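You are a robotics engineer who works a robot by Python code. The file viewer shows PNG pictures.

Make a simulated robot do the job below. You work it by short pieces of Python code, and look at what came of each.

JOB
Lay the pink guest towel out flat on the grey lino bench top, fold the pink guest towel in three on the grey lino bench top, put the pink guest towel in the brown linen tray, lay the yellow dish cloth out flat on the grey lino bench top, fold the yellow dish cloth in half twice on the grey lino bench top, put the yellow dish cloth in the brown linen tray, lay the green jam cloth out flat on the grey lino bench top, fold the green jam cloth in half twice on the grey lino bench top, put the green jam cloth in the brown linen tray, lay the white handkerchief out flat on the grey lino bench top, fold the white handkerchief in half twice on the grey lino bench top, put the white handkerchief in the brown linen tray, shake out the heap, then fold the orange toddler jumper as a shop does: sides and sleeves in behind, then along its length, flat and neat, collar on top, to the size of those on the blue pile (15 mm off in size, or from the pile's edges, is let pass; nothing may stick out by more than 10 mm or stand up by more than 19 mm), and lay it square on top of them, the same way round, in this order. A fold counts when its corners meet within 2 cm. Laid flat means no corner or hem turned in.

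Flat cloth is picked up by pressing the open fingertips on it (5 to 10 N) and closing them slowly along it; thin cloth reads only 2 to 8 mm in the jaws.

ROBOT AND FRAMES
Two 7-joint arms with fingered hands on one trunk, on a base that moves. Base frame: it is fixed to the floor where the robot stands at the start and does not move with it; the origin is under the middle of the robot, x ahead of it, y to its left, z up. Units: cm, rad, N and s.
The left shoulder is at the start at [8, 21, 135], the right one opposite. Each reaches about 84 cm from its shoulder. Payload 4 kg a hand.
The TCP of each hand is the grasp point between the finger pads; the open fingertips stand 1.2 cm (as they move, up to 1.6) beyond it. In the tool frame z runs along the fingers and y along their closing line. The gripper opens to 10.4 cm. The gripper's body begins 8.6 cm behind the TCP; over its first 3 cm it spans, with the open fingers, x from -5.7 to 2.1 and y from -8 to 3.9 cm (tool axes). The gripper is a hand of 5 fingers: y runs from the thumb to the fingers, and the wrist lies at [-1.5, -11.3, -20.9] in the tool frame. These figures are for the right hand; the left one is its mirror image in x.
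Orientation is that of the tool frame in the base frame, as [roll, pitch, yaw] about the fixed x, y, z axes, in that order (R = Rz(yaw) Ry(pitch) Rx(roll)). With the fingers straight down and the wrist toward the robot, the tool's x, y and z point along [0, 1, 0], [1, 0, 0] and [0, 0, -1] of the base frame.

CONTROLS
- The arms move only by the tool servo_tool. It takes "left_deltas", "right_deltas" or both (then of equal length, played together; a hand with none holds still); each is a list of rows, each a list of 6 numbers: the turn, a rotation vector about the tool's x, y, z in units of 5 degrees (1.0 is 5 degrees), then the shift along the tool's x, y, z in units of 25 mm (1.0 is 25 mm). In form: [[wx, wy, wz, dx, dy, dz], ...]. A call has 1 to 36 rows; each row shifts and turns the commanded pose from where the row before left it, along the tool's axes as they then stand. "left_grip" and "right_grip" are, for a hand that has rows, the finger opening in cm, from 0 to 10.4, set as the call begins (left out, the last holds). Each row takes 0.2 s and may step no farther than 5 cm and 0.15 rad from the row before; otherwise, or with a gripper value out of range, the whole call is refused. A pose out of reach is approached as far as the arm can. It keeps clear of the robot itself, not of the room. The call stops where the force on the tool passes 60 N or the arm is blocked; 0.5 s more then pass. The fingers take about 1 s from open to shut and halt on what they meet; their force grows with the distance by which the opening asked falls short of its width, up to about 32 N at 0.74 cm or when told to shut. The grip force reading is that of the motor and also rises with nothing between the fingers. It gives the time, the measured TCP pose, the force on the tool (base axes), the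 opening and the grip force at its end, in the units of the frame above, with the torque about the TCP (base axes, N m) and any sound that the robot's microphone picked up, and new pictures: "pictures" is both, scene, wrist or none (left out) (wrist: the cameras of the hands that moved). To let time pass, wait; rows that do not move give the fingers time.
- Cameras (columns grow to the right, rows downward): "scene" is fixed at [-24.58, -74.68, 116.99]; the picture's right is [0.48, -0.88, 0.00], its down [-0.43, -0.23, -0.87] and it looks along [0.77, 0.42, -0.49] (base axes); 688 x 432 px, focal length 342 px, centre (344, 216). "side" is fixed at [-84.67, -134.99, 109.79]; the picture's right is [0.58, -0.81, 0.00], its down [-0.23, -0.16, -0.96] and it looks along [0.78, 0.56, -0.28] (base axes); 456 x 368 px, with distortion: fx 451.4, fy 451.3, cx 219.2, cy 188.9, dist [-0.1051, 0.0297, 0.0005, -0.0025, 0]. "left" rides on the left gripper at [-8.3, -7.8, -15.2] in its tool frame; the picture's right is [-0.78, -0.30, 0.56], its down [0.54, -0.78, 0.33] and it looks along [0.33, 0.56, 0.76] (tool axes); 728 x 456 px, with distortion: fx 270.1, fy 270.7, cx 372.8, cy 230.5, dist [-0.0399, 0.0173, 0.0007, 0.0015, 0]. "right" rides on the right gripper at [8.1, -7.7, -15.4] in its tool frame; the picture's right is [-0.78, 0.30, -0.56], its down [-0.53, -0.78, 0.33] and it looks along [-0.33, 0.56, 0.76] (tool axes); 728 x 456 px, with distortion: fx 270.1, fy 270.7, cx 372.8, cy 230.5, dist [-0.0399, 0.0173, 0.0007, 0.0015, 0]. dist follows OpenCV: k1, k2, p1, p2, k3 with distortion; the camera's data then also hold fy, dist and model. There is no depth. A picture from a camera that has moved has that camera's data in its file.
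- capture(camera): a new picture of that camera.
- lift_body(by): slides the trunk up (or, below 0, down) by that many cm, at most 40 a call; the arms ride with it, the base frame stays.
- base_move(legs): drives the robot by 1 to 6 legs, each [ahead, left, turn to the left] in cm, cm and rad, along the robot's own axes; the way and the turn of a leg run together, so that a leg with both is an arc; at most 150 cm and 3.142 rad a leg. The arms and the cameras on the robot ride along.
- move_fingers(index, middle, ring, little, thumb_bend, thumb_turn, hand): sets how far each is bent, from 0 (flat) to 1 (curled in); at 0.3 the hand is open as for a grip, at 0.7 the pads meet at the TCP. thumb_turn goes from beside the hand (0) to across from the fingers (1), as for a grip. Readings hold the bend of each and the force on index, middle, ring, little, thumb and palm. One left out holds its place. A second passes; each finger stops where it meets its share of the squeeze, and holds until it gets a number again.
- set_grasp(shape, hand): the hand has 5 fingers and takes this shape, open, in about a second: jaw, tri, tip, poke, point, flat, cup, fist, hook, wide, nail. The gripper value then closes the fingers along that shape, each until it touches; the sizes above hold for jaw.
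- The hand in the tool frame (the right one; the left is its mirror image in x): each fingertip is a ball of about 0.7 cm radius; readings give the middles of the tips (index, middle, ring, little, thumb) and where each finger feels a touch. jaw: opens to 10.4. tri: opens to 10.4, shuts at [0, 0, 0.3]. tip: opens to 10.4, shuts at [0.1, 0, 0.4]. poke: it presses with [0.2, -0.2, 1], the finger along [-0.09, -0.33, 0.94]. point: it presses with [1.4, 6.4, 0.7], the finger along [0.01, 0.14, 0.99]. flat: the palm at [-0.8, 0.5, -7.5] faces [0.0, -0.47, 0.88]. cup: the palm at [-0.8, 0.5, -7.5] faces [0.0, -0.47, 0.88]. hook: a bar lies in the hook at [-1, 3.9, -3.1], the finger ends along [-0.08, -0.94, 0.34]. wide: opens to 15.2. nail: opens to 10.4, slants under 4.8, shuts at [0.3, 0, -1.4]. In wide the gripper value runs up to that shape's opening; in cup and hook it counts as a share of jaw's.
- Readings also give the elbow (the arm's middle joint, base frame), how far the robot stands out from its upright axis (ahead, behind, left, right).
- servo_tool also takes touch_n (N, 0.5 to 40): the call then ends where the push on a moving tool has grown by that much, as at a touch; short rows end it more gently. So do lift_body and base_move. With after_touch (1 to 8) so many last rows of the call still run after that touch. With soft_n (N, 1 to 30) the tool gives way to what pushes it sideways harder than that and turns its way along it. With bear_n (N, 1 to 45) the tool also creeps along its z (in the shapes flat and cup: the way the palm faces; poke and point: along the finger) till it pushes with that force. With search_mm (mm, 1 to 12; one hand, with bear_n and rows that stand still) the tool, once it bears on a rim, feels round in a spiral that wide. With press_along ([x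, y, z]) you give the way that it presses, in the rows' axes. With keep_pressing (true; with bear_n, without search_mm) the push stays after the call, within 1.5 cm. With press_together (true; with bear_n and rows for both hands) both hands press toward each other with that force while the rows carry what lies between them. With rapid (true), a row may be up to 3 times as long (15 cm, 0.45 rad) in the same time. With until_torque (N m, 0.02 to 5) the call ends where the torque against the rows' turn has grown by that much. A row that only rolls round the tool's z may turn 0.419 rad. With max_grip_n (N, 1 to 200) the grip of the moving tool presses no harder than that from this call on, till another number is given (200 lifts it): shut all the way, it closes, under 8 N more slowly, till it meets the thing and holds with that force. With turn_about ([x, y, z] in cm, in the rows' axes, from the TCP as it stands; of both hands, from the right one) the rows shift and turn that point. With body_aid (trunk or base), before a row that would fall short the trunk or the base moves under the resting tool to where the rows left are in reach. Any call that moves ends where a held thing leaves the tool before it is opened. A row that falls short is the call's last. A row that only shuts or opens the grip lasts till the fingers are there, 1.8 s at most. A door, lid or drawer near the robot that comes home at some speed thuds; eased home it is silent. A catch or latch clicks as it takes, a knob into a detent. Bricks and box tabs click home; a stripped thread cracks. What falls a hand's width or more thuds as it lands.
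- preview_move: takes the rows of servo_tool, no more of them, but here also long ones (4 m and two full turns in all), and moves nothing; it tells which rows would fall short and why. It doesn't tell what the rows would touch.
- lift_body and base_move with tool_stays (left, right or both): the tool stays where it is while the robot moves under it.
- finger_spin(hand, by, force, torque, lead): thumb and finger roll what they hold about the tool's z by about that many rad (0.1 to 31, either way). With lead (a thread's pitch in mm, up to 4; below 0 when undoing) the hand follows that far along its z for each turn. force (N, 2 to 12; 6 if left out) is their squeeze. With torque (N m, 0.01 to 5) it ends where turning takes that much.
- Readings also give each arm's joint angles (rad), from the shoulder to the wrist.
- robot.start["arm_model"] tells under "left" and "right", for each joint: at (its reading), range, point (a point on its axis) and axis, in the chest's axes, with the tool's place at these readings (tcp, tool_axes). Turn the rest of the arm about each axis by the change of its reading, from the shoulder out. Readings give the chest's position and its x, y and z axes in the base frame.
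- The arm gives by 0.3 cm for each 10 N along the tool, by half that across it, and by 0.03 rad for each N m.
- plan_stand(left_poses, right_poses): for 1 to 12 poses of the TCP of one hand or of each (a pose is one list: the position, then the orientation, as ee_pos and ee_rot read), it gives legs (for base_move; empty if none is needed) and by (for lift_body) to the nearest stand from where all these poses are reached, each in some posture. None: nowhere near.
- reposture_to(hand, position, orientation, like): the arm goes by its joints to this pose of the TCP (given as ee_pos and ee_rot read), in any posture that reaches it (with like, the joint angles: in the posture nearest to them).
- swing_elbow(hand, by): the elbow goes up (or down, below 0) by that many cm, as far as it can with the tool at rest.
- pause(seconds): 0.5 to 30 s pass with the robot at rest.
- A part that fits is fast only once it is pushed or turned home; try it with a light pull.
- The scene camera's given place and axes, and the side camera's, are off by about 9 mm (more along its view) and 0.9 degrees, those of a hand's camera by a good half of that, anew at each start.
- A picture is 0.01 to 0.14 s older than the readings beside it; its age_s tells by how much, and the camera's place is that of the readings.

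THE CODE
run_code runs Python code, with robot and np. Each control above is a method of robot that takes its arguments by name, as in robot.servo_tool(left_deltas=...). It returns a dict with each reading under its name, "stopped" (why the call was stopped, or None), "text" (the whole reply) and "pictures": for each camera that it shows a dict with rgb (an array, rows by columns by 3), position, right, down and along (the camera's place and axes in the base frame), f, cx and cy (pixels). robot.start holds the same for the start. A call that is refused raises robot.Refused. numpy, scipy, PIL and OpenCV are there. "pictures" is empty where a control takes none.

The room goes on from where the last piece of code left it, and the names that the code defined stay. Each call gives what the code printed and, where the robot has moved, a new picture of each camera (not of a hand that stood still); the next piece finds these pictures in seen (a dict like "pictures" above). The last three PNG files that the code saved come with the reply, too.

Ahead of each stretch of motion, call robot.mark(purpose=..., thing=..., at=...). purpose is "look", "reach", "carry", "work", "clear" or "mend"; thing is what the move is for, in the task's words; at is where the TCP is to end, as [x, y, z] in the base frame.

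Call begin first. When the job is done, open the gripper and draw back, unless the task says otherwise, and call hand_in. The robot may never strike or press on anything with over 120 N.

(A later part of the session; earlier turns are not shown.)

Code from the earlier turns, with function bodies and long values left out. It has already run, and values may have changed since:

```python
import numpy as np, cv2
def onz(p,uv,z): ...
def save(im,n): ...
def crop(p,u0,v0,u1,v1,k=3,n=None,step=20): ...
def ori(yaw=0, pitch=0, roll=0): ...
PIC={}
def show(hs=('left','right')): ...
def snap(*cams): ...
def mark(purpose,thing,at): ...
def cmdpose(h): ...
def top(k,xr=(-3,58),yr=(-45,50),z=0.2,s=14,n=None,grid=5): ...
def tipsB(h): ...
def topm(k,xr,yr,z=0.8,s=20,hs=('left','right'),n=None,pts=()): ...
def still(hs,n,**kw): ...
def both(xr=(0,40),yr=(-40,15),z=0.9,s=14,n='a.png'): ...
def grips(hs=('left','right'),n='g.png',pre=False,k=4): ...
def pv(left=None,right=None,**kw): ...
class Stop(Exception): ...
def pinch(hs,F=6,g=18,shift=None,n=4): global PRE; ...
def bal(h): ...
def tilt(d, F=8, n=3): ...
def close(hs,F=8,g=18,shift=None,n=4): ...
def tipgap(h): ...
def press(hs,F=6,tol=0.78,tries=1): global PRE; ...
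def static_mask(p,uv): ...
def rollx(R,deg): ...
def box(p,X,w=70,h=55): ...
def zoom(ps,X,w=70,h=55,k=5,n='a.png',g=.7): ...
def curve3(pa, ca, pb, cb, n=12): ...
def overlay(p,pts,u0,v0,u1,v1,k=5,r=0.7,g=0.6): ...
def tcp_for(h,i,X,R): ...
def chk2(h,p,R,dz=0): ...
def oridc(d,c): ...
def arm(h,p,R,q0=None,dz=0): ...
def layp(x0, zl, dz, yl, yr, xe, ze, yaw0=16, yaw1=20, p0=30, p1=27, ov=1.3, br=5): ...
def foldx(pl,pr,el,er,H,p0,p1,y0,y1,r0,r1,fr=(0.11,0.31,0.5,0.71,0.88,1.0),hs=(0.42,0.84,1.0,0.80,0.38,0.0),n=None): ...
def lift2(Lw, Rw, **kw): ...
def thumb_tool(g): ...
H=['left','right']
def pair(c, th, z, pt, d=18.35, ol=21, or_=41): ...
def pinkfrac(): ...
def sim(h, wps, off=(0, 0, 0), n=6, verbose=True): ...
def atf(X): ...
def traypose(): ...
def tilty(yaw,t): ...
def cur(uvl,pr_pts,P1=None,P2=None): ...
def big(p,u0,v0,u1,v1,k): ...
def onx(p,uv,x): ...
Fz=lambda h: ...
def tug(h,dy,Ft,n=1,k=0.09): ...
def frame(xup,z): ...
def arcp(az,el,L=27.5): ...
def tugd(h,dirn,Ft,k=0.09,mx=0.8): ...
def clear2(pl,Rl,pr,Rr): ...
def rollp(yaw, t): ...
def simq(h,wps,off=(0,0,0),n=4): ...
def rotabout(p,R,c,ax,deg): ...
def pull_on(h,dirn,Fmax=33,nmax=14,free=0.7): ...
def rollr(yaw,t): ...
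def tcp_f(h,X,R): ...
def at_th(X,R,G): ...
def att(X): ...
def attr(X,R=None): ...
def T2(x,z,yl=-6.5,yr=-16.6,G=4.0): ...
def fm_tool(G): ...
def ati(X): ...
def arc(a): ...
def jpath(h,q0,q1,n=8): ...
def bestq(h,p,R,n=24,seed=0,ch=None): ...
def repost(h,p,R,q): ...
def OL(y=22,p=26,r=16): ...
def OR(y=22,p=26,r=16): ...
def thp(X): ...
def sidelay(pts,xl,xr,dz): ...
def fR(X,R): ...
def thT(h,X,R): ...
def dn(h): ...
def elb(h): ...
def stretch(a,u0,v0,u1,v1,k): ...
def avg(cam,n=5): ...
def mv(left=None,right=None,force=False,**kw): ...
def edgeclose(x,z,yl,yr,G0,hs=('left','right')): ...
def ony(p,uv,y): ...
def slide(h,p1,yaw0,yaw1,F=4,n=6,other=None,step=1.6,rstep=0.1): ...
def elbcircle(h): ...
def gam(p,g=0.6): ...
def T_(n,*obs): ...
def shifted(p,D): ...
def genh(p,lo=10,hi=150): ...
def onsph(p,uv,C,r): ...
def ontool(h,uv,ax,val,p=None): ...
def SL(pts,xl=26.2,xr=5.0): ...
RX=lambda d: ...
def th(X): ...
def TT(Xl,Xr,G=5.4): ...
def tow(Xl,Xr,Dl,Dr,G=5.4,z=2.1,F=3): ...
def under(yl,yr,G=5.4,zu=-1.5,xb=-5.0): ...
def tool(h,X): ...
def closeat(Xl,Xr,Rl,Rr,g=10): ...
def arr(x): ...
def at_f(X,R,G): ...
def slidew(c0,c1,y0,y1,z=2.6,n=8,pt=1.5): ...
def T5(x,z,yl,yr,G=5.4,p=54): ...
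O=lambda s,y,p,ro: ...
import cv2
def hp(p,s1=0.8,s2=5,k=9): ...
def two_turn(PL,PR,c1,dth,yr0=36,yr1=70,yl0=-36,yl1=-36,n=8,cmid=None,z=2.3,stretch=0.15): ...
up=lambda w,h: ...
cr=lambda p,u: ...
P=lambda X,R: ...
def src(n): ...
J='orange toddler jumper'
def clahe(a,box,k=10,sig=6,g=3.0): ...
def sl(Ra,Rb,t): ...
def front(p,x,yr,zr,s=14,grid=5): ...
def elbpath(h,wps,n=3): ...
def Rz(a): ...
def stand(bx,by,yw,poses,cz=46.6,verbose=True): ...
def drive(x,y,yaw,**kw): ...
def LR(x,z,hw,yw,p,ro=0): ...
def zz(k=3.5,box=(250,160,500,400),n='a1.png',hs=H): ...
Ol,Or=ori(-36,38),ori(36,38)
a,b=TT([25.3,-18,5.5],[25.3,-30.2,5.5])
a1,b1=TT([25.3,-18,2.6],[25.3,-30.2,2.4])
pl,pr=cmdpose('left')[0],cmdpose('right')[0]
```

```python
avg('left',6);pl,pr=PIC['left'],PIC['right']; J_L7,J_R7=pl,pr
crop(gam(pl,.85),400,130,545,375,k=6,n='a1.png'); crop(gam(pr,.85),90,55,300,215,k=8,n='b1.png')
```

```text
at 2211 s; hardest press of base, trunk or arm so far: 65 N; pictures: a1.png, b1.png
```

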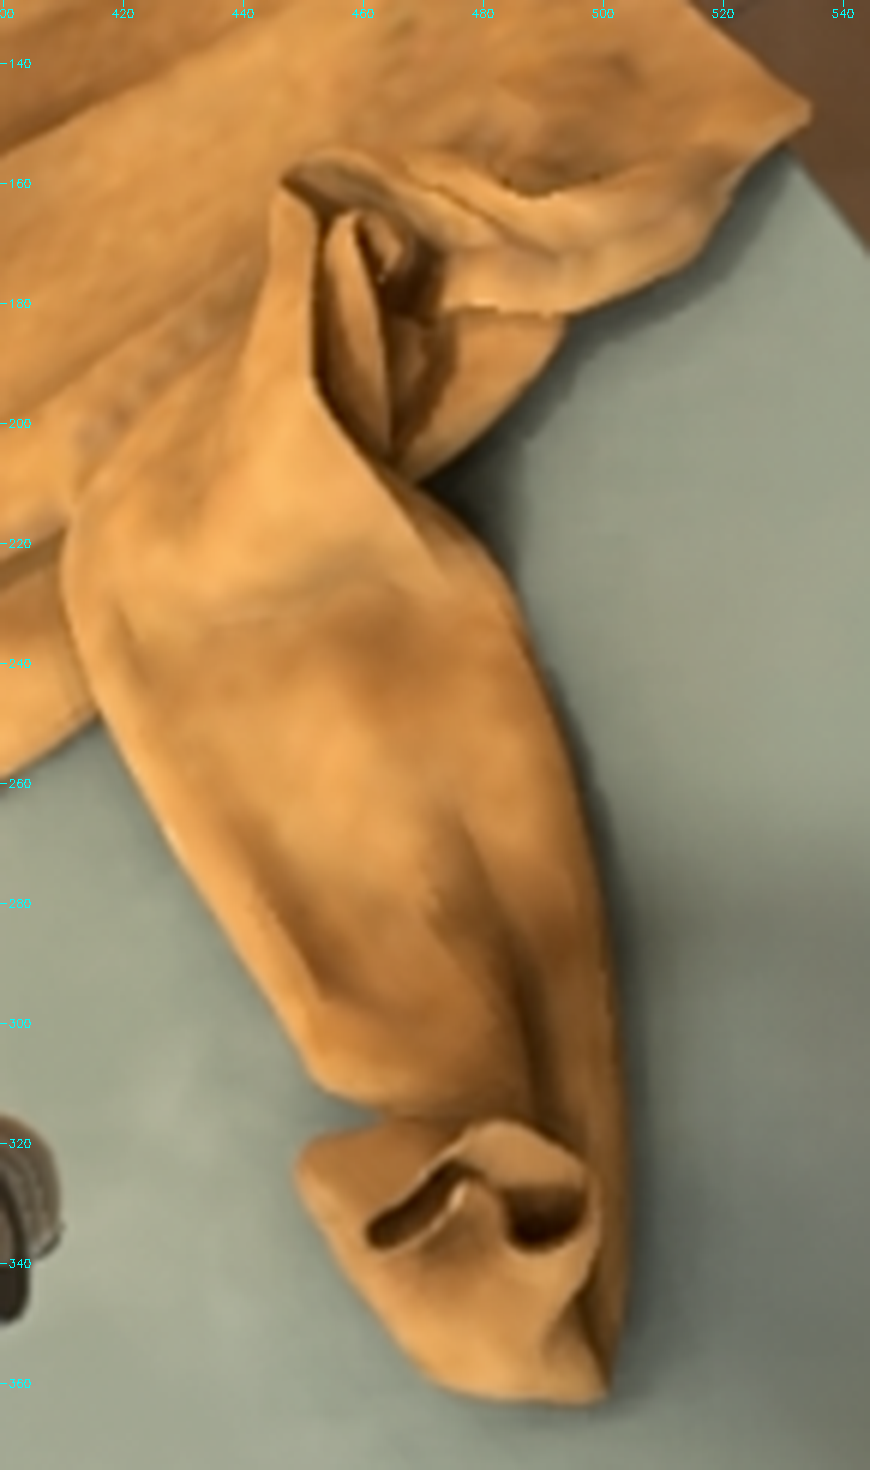

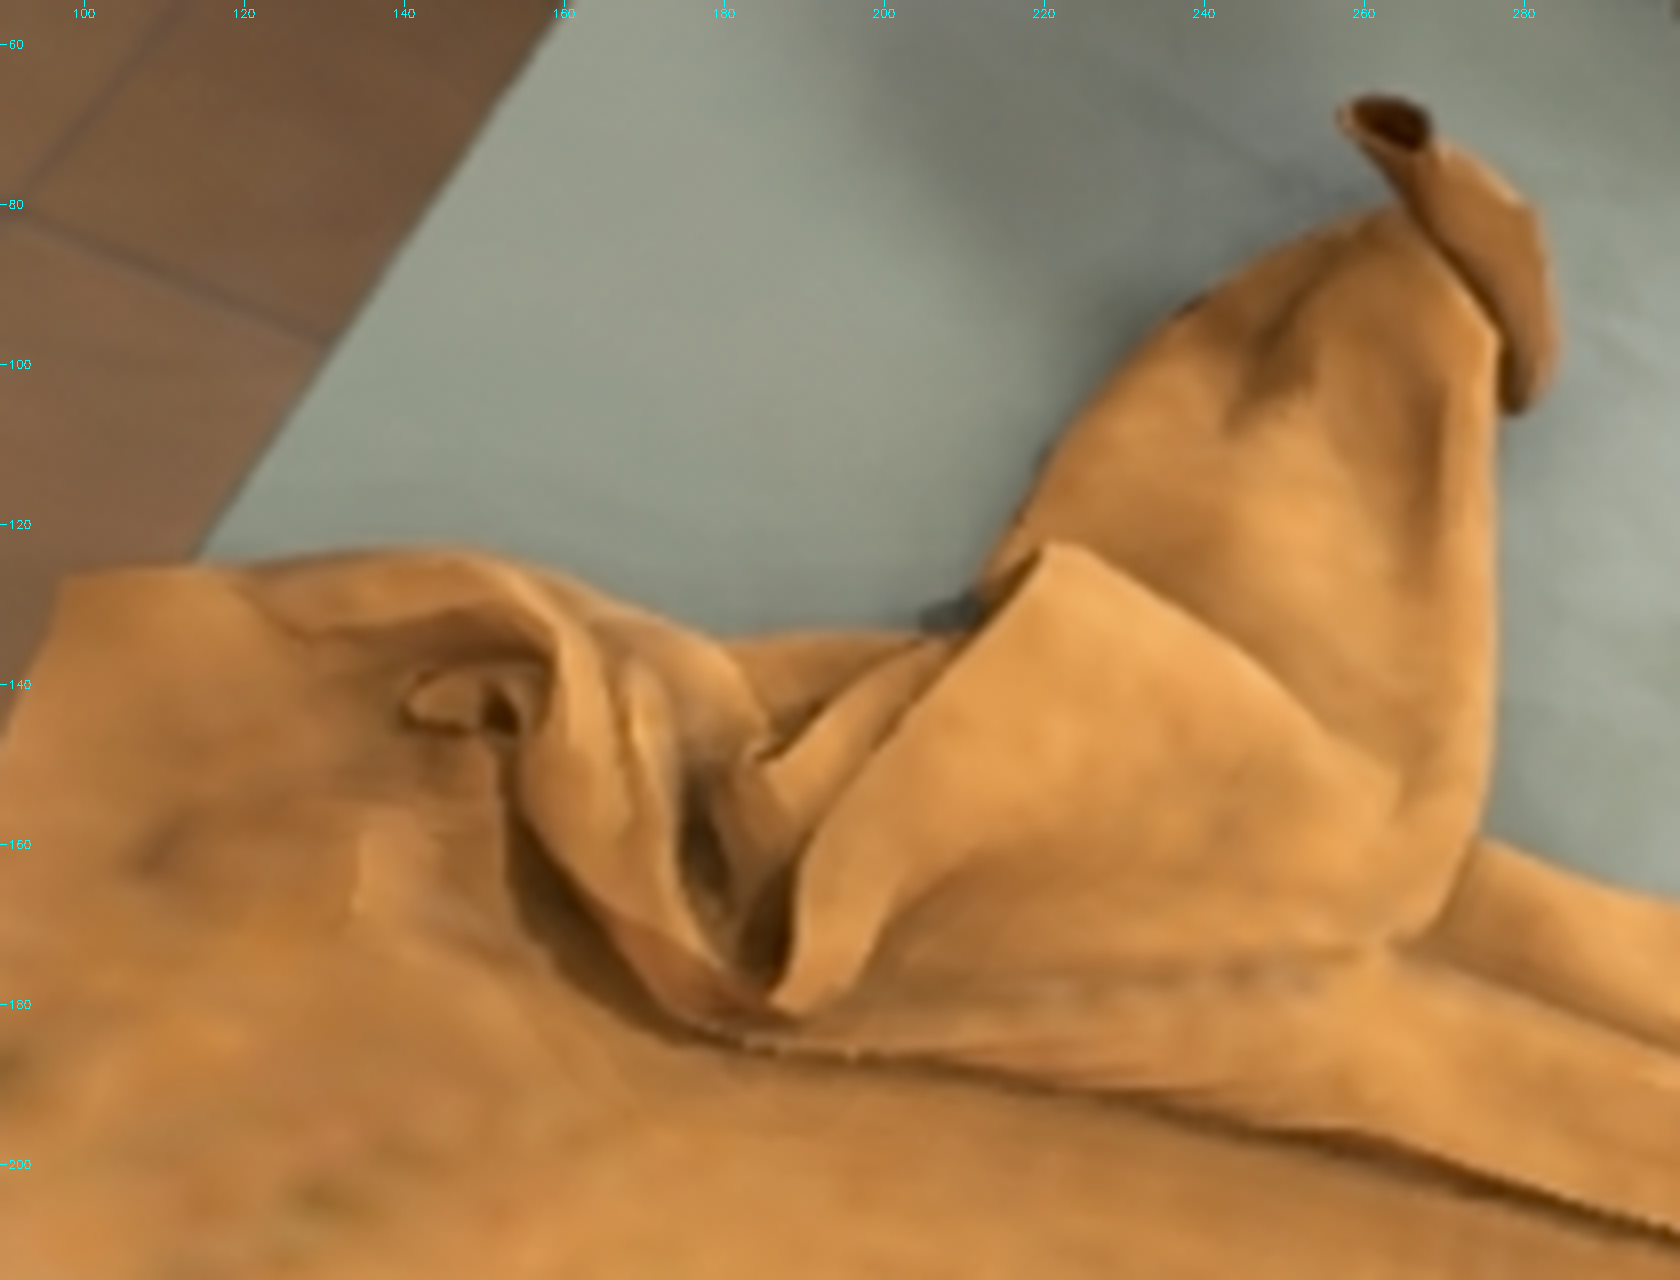

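```python
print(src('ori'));
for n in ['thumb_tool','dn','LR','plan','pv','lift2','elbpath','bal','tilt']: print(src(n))
for c in ('left','right','scene'): avg(c,4)
show()
save(np.vstack([gam(PIC['left'],.8)['rgb'],gam(PIC['right'],.8)['rgb']]),'a0.png')
both(xr=(-5,42),yr=(-62,8),z=1.2,s=11,n='a1.png')
save(cv2.resize(PIC['scene']['rgb'],None,fx=2,fy=2,interpolation=cv2.INTER_CUBIC),'a2.png')
```

```text
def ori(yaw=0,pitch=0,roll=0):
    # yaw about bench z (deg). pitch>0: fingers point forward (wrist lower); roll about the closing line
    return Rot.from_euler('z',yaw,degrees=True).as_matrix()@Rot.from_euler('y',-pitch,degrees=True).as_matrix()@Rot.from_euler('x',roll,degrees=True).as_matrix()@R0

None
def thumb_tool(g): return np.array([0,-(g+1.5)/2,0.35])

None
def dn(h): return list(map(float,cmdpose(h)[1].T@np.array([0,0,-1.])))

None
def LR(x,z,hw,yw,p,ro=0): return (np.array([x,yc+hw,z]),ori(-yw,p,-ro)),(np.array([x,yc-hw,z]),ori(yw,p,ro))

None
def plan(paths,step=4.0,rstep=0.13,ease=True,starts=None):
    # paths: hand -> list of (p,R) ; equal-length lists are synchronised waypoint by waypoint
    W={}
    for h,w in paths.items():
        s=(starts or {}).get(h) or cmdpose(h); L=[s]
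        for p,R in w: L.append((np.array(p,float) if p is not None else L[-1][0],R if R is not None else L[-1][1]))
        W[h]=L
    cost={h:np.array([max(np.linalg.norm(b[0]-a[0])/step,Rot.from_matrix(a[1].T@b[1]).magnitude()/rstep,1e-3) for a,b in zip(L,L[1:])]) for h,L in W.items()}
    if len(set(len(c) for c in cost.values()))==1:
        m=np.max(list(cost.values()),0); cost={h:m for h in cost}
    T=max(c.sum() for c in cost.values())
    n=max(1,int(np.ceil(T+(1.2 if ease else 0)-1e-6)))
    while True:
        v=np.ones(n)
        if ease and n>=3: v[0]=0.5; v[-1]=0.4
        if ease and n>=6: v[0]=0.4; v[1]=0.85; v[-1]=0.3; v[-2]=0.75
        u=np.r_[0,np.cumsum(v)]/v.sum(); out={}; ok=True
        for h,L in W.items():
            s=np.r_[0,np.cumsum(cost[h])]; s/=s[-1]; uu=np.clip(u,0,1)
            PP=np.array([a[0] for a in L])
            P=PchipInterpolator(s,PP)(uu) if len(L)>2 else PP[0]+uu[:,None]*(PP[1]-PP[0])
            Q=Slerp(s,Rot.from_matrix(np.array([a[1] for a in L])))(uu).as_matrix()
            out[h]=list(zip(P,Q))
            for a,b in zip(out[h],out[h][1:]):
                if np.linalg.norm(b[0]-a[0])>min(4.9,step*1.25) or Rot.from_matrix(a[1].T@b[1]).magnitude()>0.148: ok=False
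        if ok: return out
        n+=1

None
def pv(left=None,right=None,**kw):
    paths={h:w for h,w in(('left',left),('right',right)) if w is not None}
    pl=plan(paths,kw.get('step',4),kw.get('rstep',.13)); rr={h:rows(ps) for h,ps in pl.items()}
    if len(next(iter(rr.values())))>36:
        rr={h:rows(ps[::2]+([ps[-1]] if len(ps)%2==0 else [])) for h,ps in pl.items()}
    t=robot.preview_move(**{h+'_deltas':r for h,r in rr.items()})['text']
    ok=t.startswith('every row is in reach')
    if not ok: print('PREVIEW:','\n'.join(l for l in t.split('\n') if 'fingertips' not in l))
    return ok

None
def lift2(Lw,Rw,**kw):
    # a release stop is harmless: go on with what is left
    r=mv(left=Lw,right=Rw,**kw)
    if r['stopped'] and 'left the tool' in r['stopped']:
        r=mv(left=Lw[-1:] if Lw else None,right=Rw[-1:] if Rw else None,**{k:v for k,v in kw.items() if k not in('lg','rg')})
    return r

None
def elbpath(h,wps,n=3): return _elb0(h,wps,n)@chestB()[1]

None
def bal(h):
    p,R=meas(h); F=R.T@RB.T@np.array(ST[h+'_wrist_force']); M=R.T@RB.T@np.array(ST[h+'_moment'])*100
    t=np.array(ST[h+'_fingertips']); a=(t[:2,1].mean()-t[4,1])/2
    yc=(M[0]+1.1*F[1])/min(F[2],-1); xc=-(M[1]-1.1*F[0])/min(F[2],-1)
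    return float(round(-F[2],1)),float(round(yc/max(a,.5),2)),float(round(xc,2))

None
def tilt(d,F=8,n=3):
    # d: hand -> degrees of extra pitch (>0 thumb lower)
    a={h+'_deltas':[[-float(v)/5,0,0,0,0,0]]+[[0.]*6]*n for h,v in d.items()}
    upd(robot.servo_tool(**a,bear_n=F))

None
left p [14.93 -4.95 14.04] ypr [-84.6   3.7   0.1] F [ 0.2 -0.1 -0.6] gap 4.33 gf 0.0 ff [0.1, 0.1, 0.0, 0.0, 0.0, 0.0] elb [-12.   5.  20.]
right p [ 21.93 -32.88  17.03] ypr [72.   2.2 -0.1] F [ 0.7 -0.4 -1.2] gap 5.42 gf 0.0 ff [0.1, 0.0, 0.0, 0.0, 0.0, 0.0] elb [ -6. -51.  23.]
at 2211 s; hardest press of base, trunk or arm so far: 65 N; pictures: a0.png, a1.png, a2.png
```

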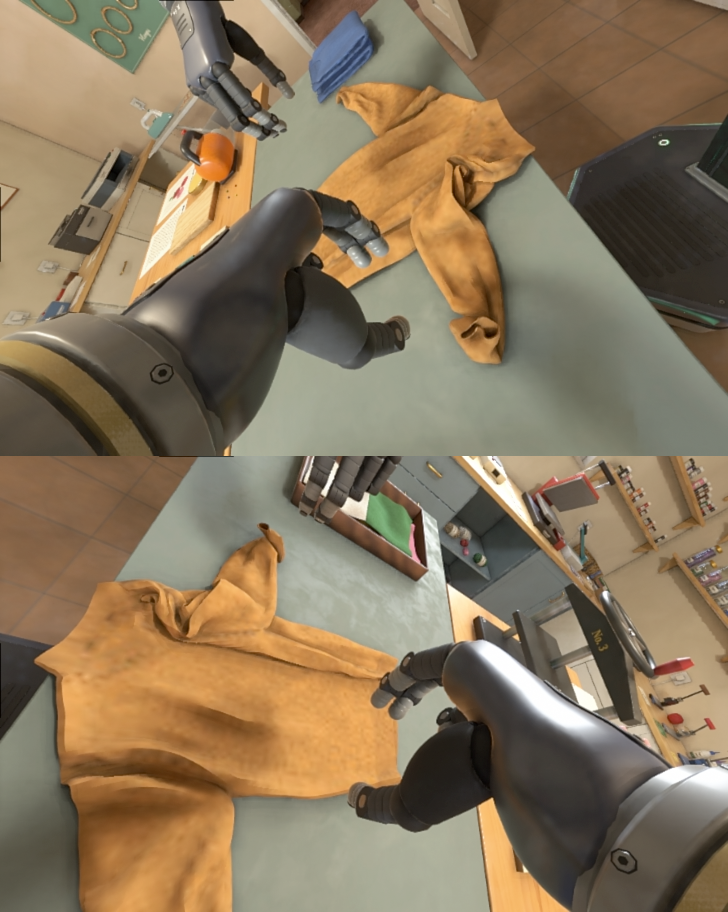

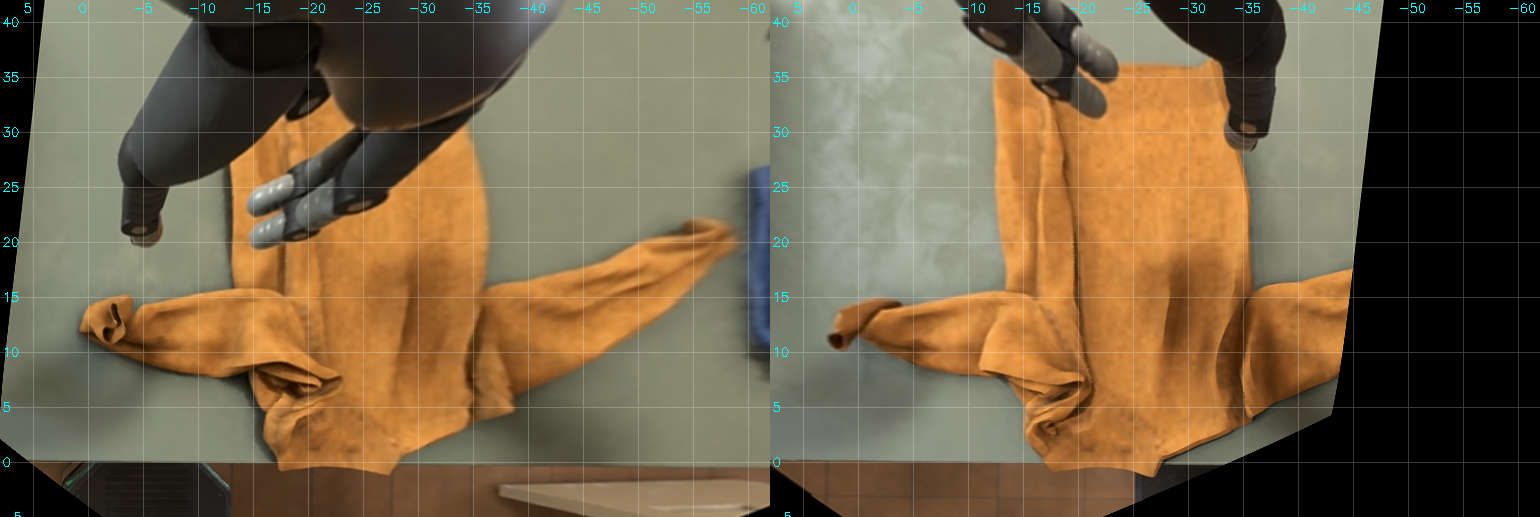

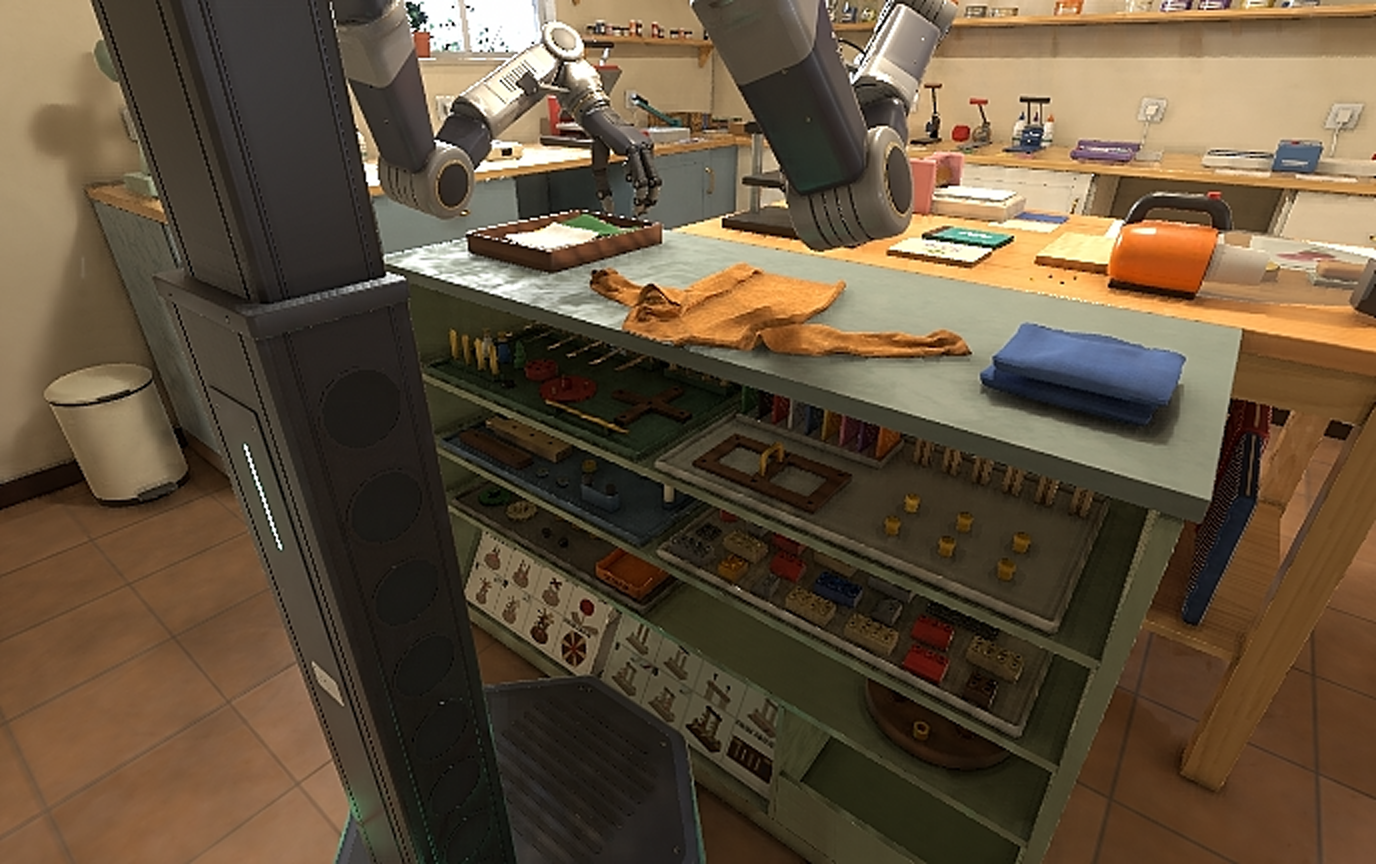

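```python
L=gam(PIC['left'],.8);Rr=gam(PIC['right'],.8)
save(crop(L,390,130,550,380,k=5),'a0.png')
save(crop(Rr,80,50,310,210,k=6),'a1.png')
T_('cuff',(PIC['left'],(489,331)),(PIC['right'],(263,70)))
```

```text
cuff [11.1 -1.5  3.8] [0.11, 0.11]
at 2211 s; hardest press of base, trunk or arm so far: 65 N; pictures: a0.png, a1.png
```

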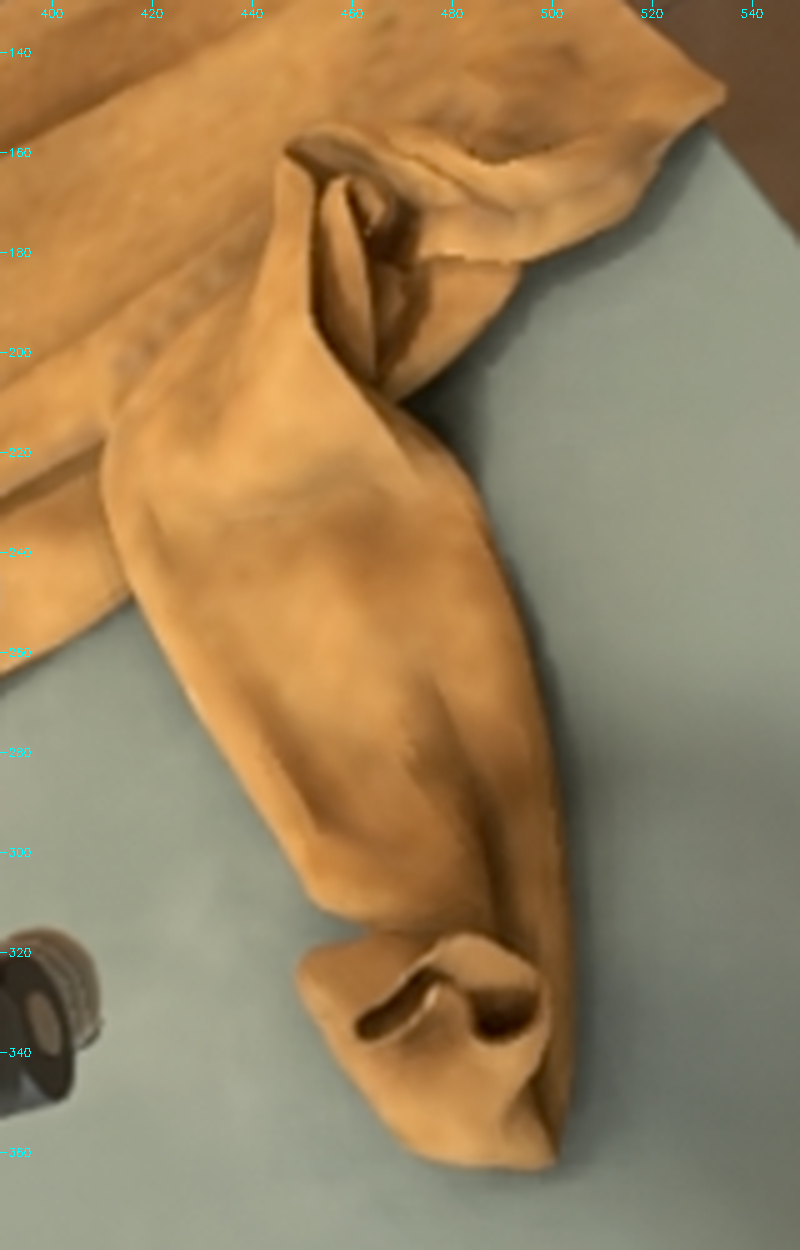

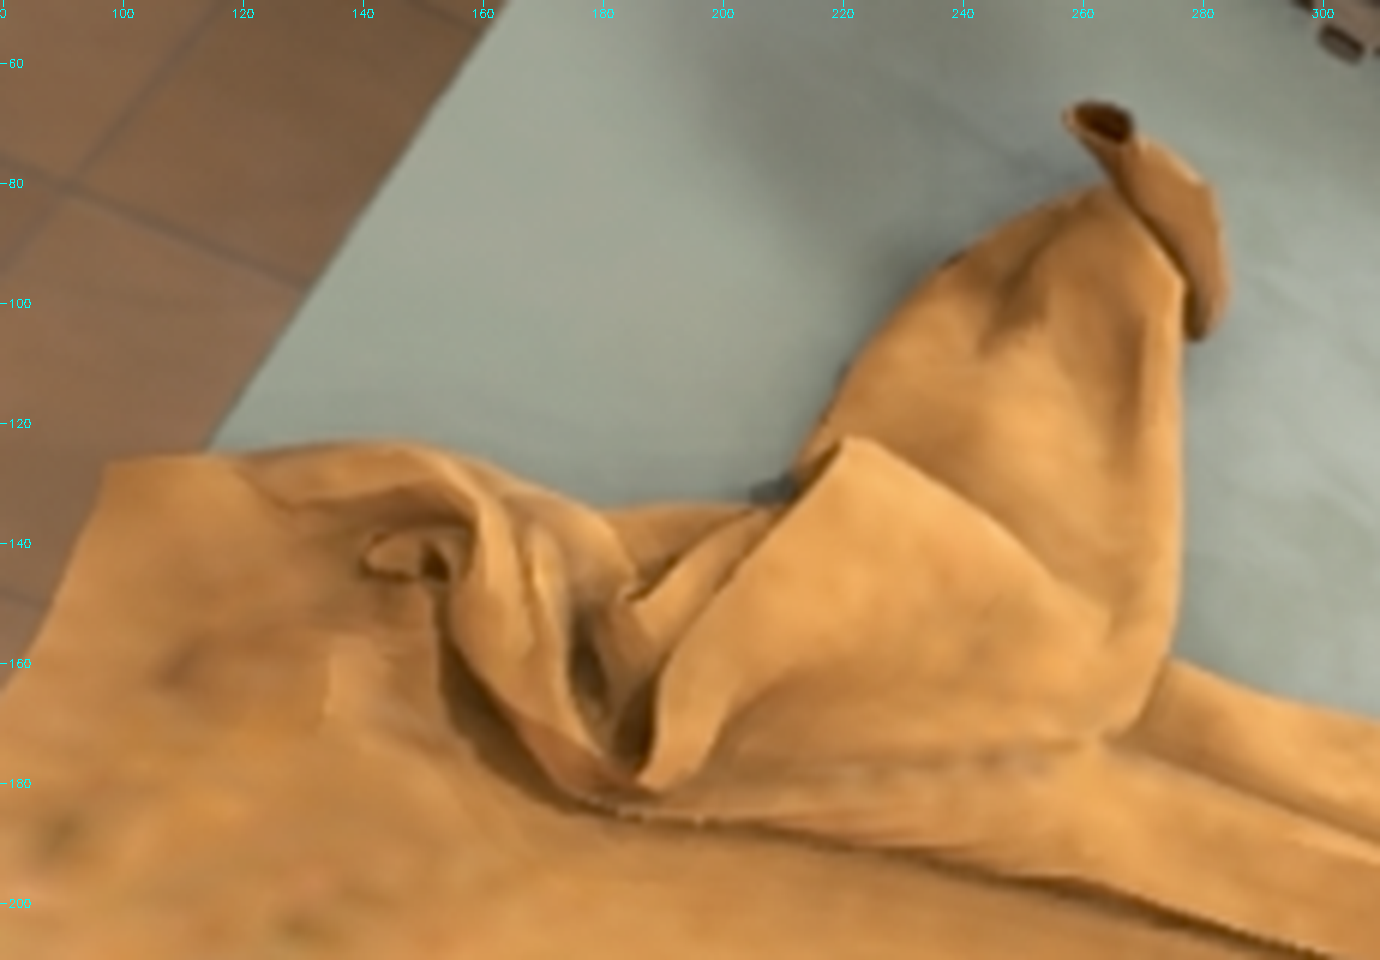

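```python
for uv in [(462,335),(476,324),(484,317),(497,326),(490,338)]: print(uv,onz(PIC['left'],uv,3.8).round(1),onz(PIC['left'],uv,3.2).round(1))
for uv in [(450,323),(475,360),(500,362)]: print(uv,onz(PIC['left'],uv,1.2).round(1))
R1=ori(-88,3)
mark('reach',J,[11.8,-1.8,3.2])
mv(left=[([12.2,-2.0,7.5],R1),([11.8,-1.8,3.3],R1)],lg=4.3,step=2.5)
show(); print(tipsB('left').round(1)); snap('left','right')
save(np.hstack([crop(gam(PIC['left'],.8),280,150,520,390,k=3),crop(gam(PIC['right'],.8),140,0,380,240,k=3)]),'a0.png')
```

```text
(462, 335) [13.5 -1.9  3.8] [13.7 -2.   3.2]
(476, 324) [12.  -2.4  3.8] [12.1 -2.5  3.2]
(484, 317) [11.1 -2.7  3.8] [11.2 -2.8  3.2]
(497, 326) [10.4 -1.6  3.8] [10.5 -1.7  3.2]
(490, 338) [11.4 -0.9  3.8] [11.5 -1.   3.2]
(450, 323) [15.  -3.8  1.2]
(475, 360) [14.   0.   1.2]
(500, 362) [11.9  0.8  1.2]
left p [11.74 -1.81  3.23] ypr [-88.1   3.2   0. ] F [ 0.7 -0.7  0.9] gap 4.26 gf 0.1 ff [0.0, 0.0, 0.0, 0.1, 0.0, 0.1] elb [-16.   4.  18.]
right p [ 21.94 -32.84  16.98] ypr [71.8  2.1 -0.2] F [ 0.  -0.1  0.7] gap 5.42 gf 0.1 ff [0.0, 0.0, 0.1, 0.1, 0.0, 0.0] elb [ -6. -51.  23.]
[[10.9 -4.6  3. ]
 [12.8 -4.6  3.1]
 [14.2 -0.7  8.7]
 [15.3 -0.4  9.4]
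 [11.7  1.1  2.7]]
at 2212 s; hardest press of base, trunk or arm so far: 65 N; pictures: scene, left, side, a0.png
```

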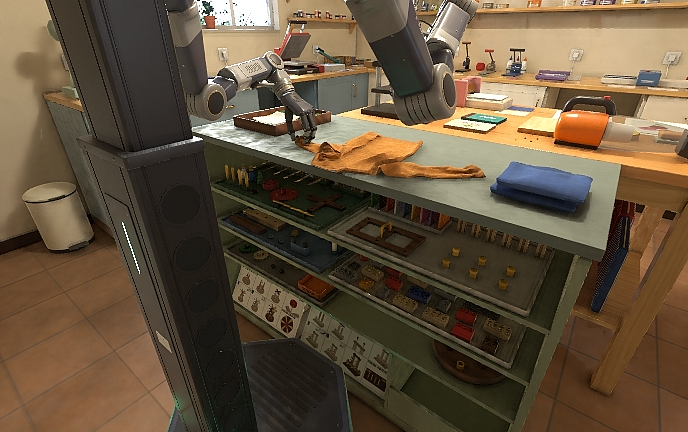

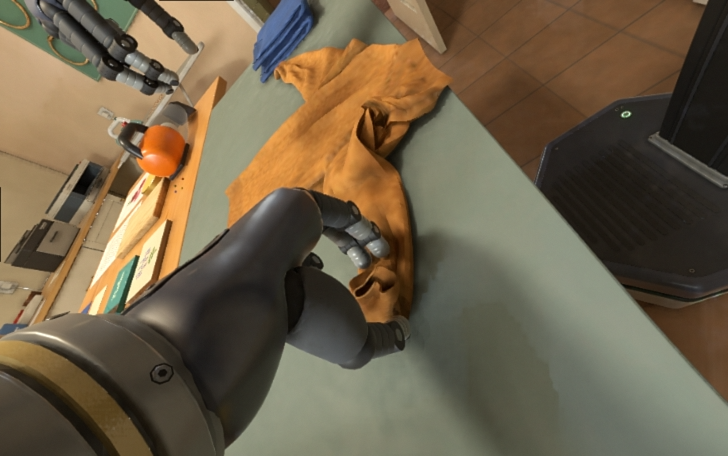

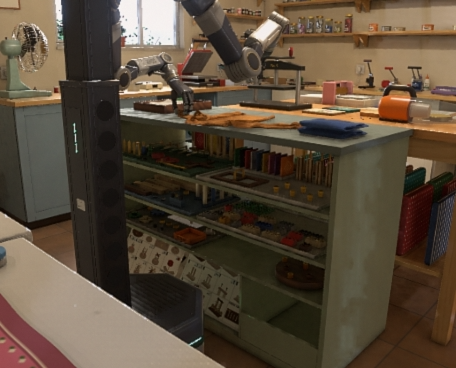

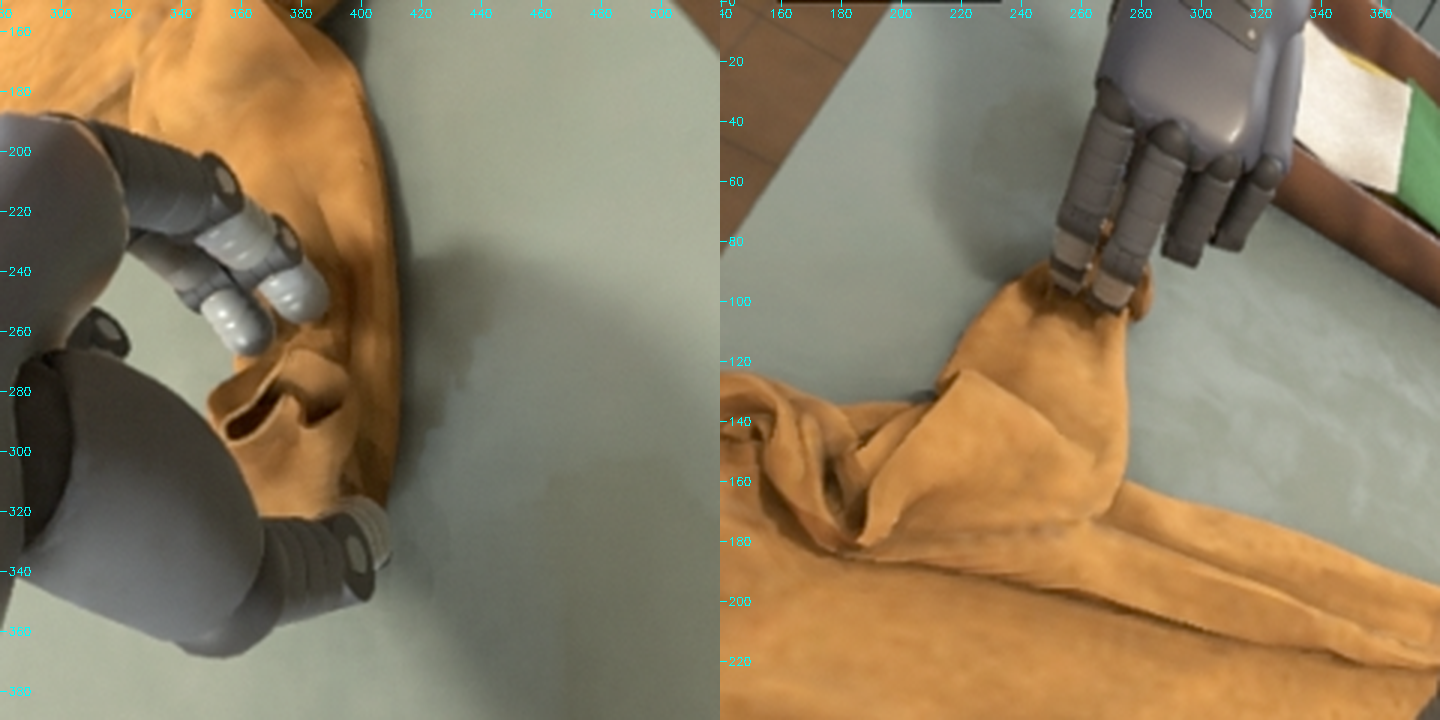

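```python
mv(left=[([12.3,-1.7,2.9],R1)],lg=0,step=0.5,max_grip_n=10,hold=6,ease=False,force=True)
show(['left']); print(tipgap('left')); snap('left','right')
save(np.hstack([crop(gam(PIC['left'],.8),280,150,520,390,k=3),crop(gam(PIC['right'],.8),140,0,380,240,k=3)]),'a0.png')
```

```text
left p [12.34 -1.77  2.97] ypr [-88.3   3.1   0.1] F [0.5 0.4 0.8] gap 0.01 gf 9.6 ff [0.0, 0.0, 0.1, 0.0, 0.0, 0.0] elb [-16.   4.  19.]
[1.33, 1.7]
at 2214 s; hardest press of base, trunk or arm so far: 65 N; pictures: scene, left, side, a0.png
```

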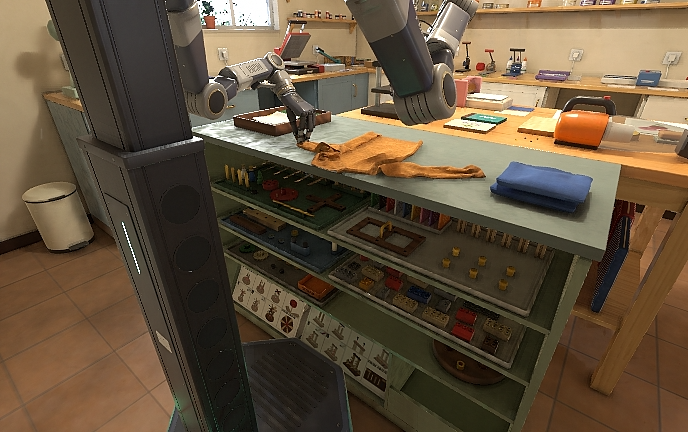

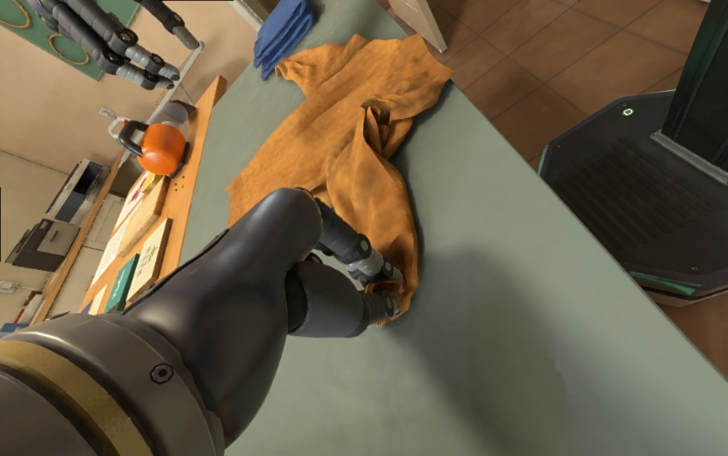

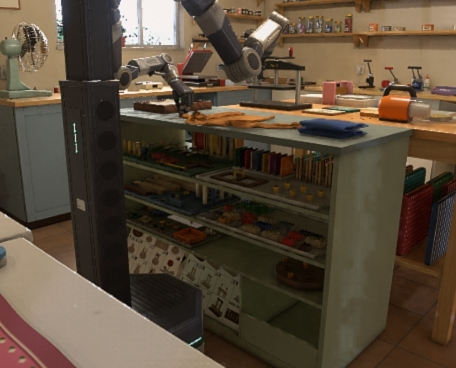

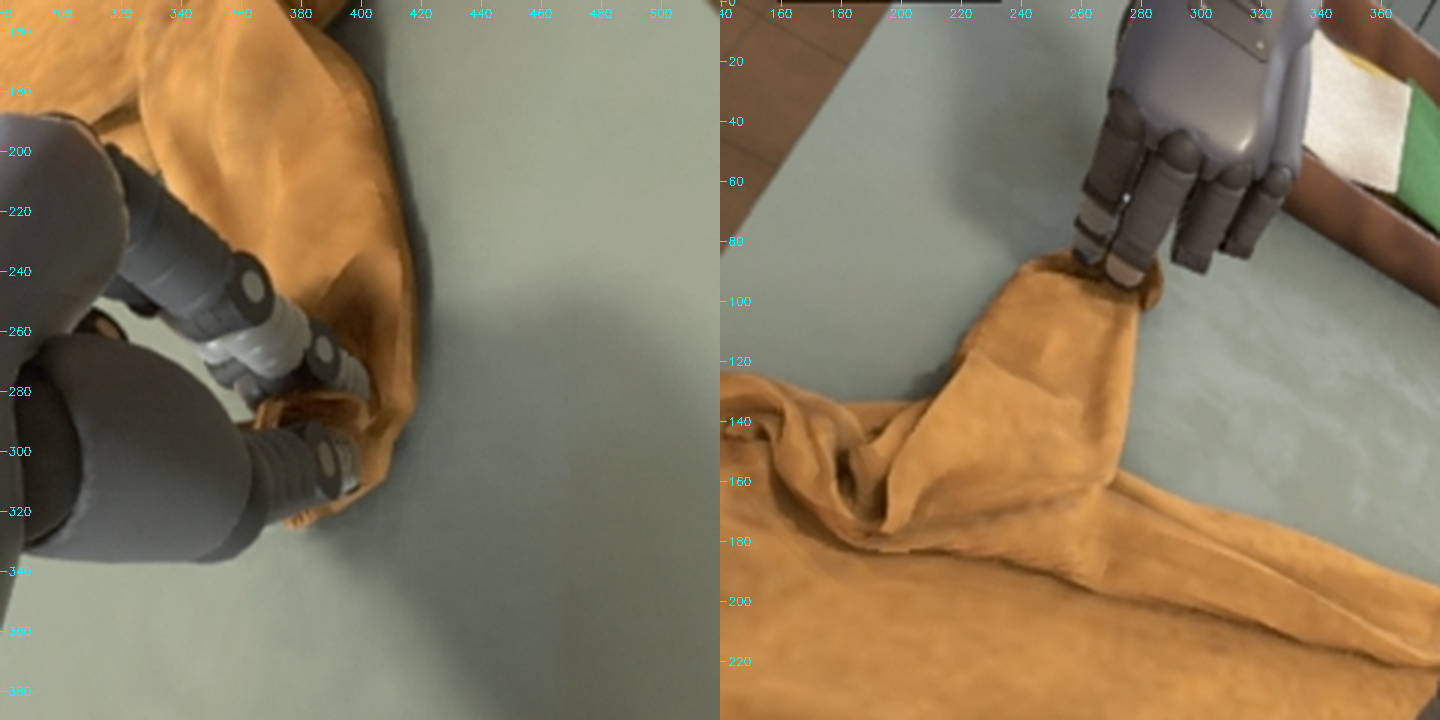

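```python
mark('work',J,[21,-1,7])
mv(left=[([15.5,-1.2,6.0],ori(-92,3)),([20.5,-1.0,7.0],ori(-100,2))],step=2.0,hold=2)
show(['left']); print(tipgap('left')); snap('left','right','scene')
def vw(b1=(280,100,560,380),b2=(60,0,420,280),n='a0.png',k=3):
    save(np.hstack([crop(gam(PIC['left'],.8),*b1,k=k),crop(gam(PIC['right'],.8),*b2,k=k)]),n)
vw()
```

```text
left p [20.53 -0.84  6.94] ypr [-99.9   1.8   0. ] F [ 0.4 -0.2 -0.3] gap 0.01 gf 10.2 ff [0.0, 0.0, 0.0, 0.0, 0.0, 0.1] elb [-6.  7. 25.]
[1.21, 1.64]
at 2216 s; hardest press of base, trunk or arm so far: 65 N; pictures: scene, left, side, a0.png
```

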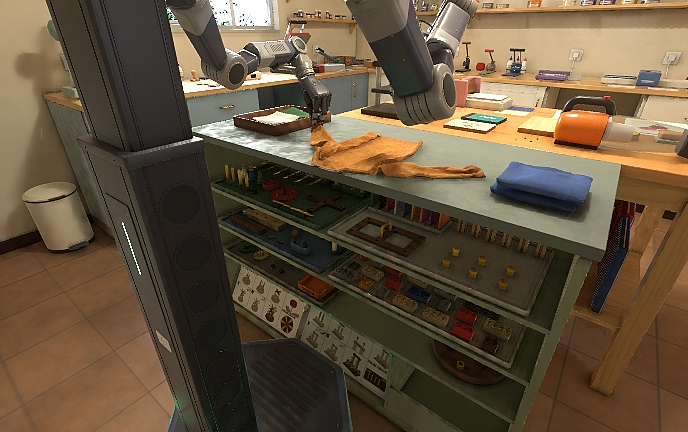

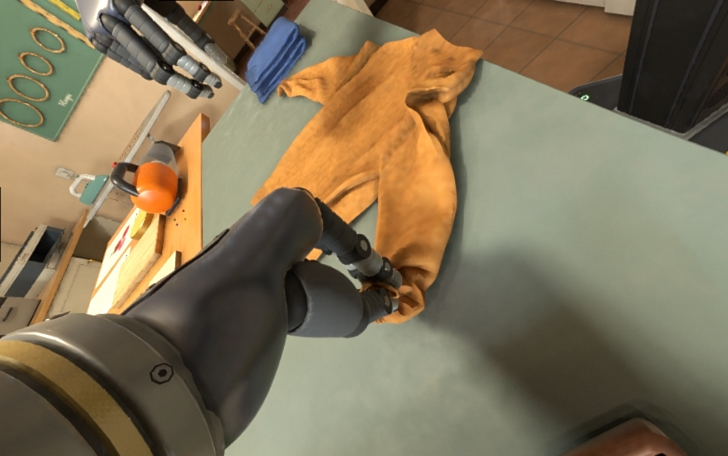

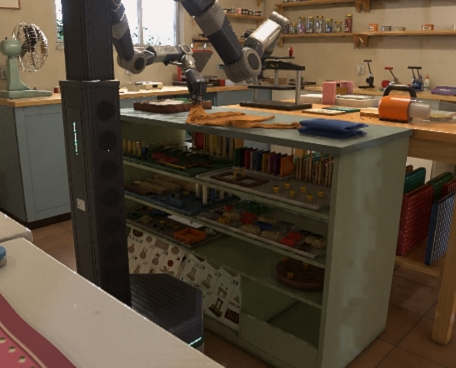

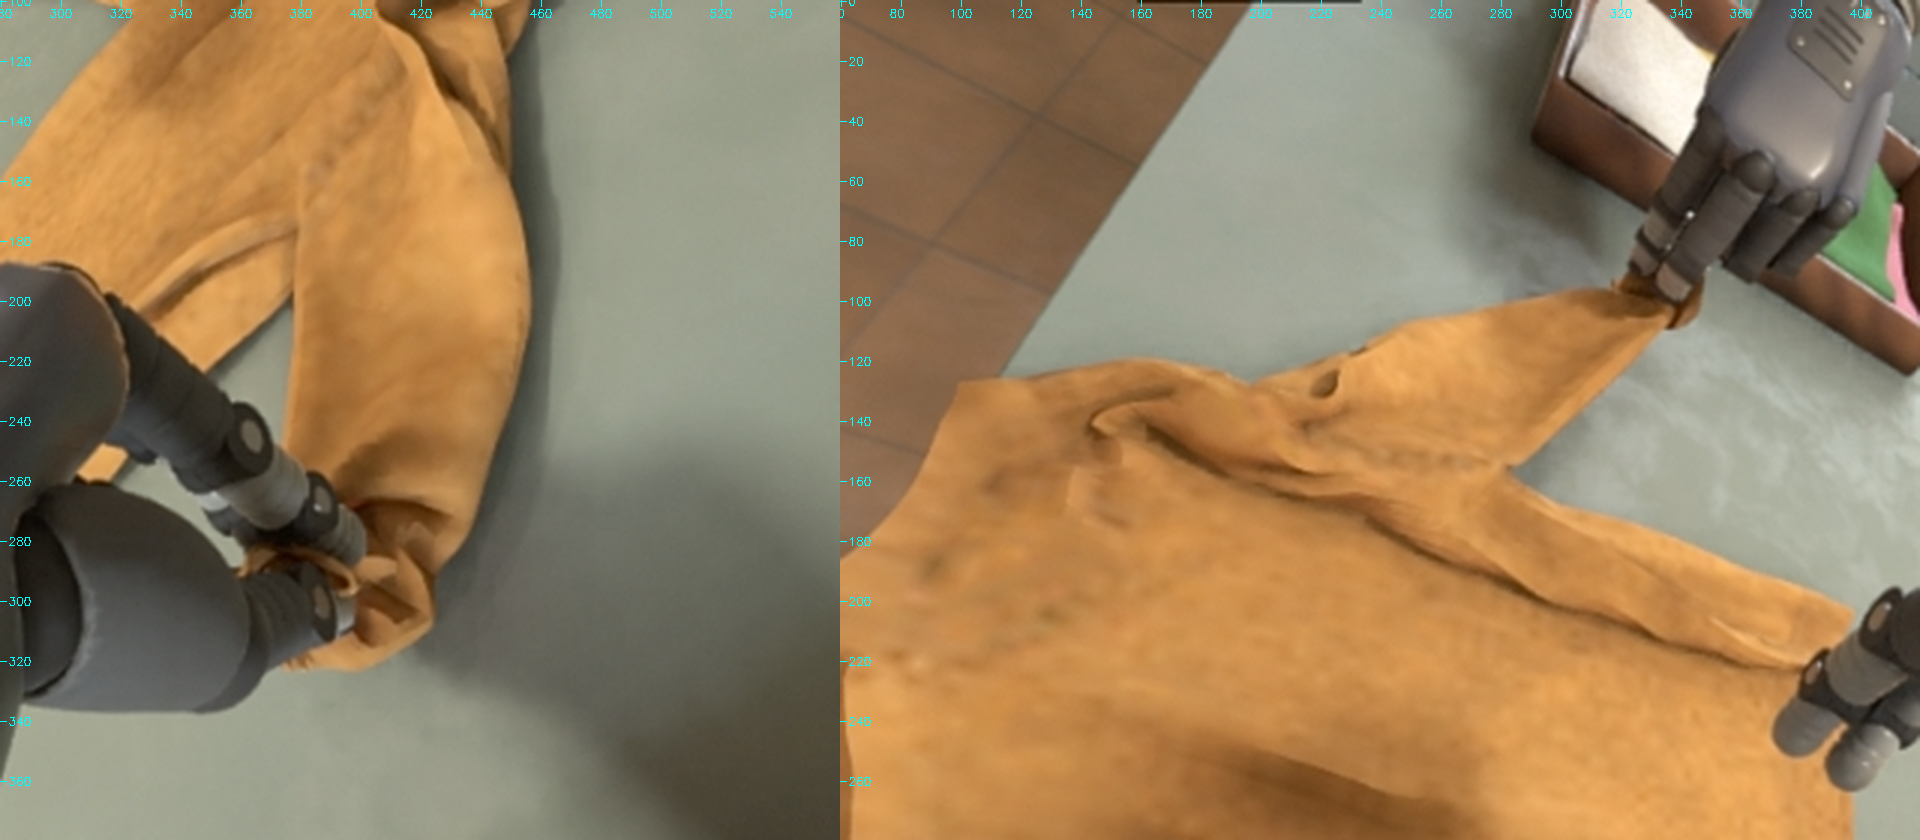

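```python
for c in ('left','right'): avg(c,3)
both(xr=(-4,40),yr=(-38,6),z=1.6,s=18,n='a1.png')
save(crop(gam(PIC['left'],.8),330,230,460,340,k=8),'a0.png')
save(crop(PIC['scene'],290,100,400,180,k=9),'a2.png')
```

```text
at 2216 s; hardest press of base, trunk or arm so far: 65 N; pictures: a1.png, a0.png, a2.png
```

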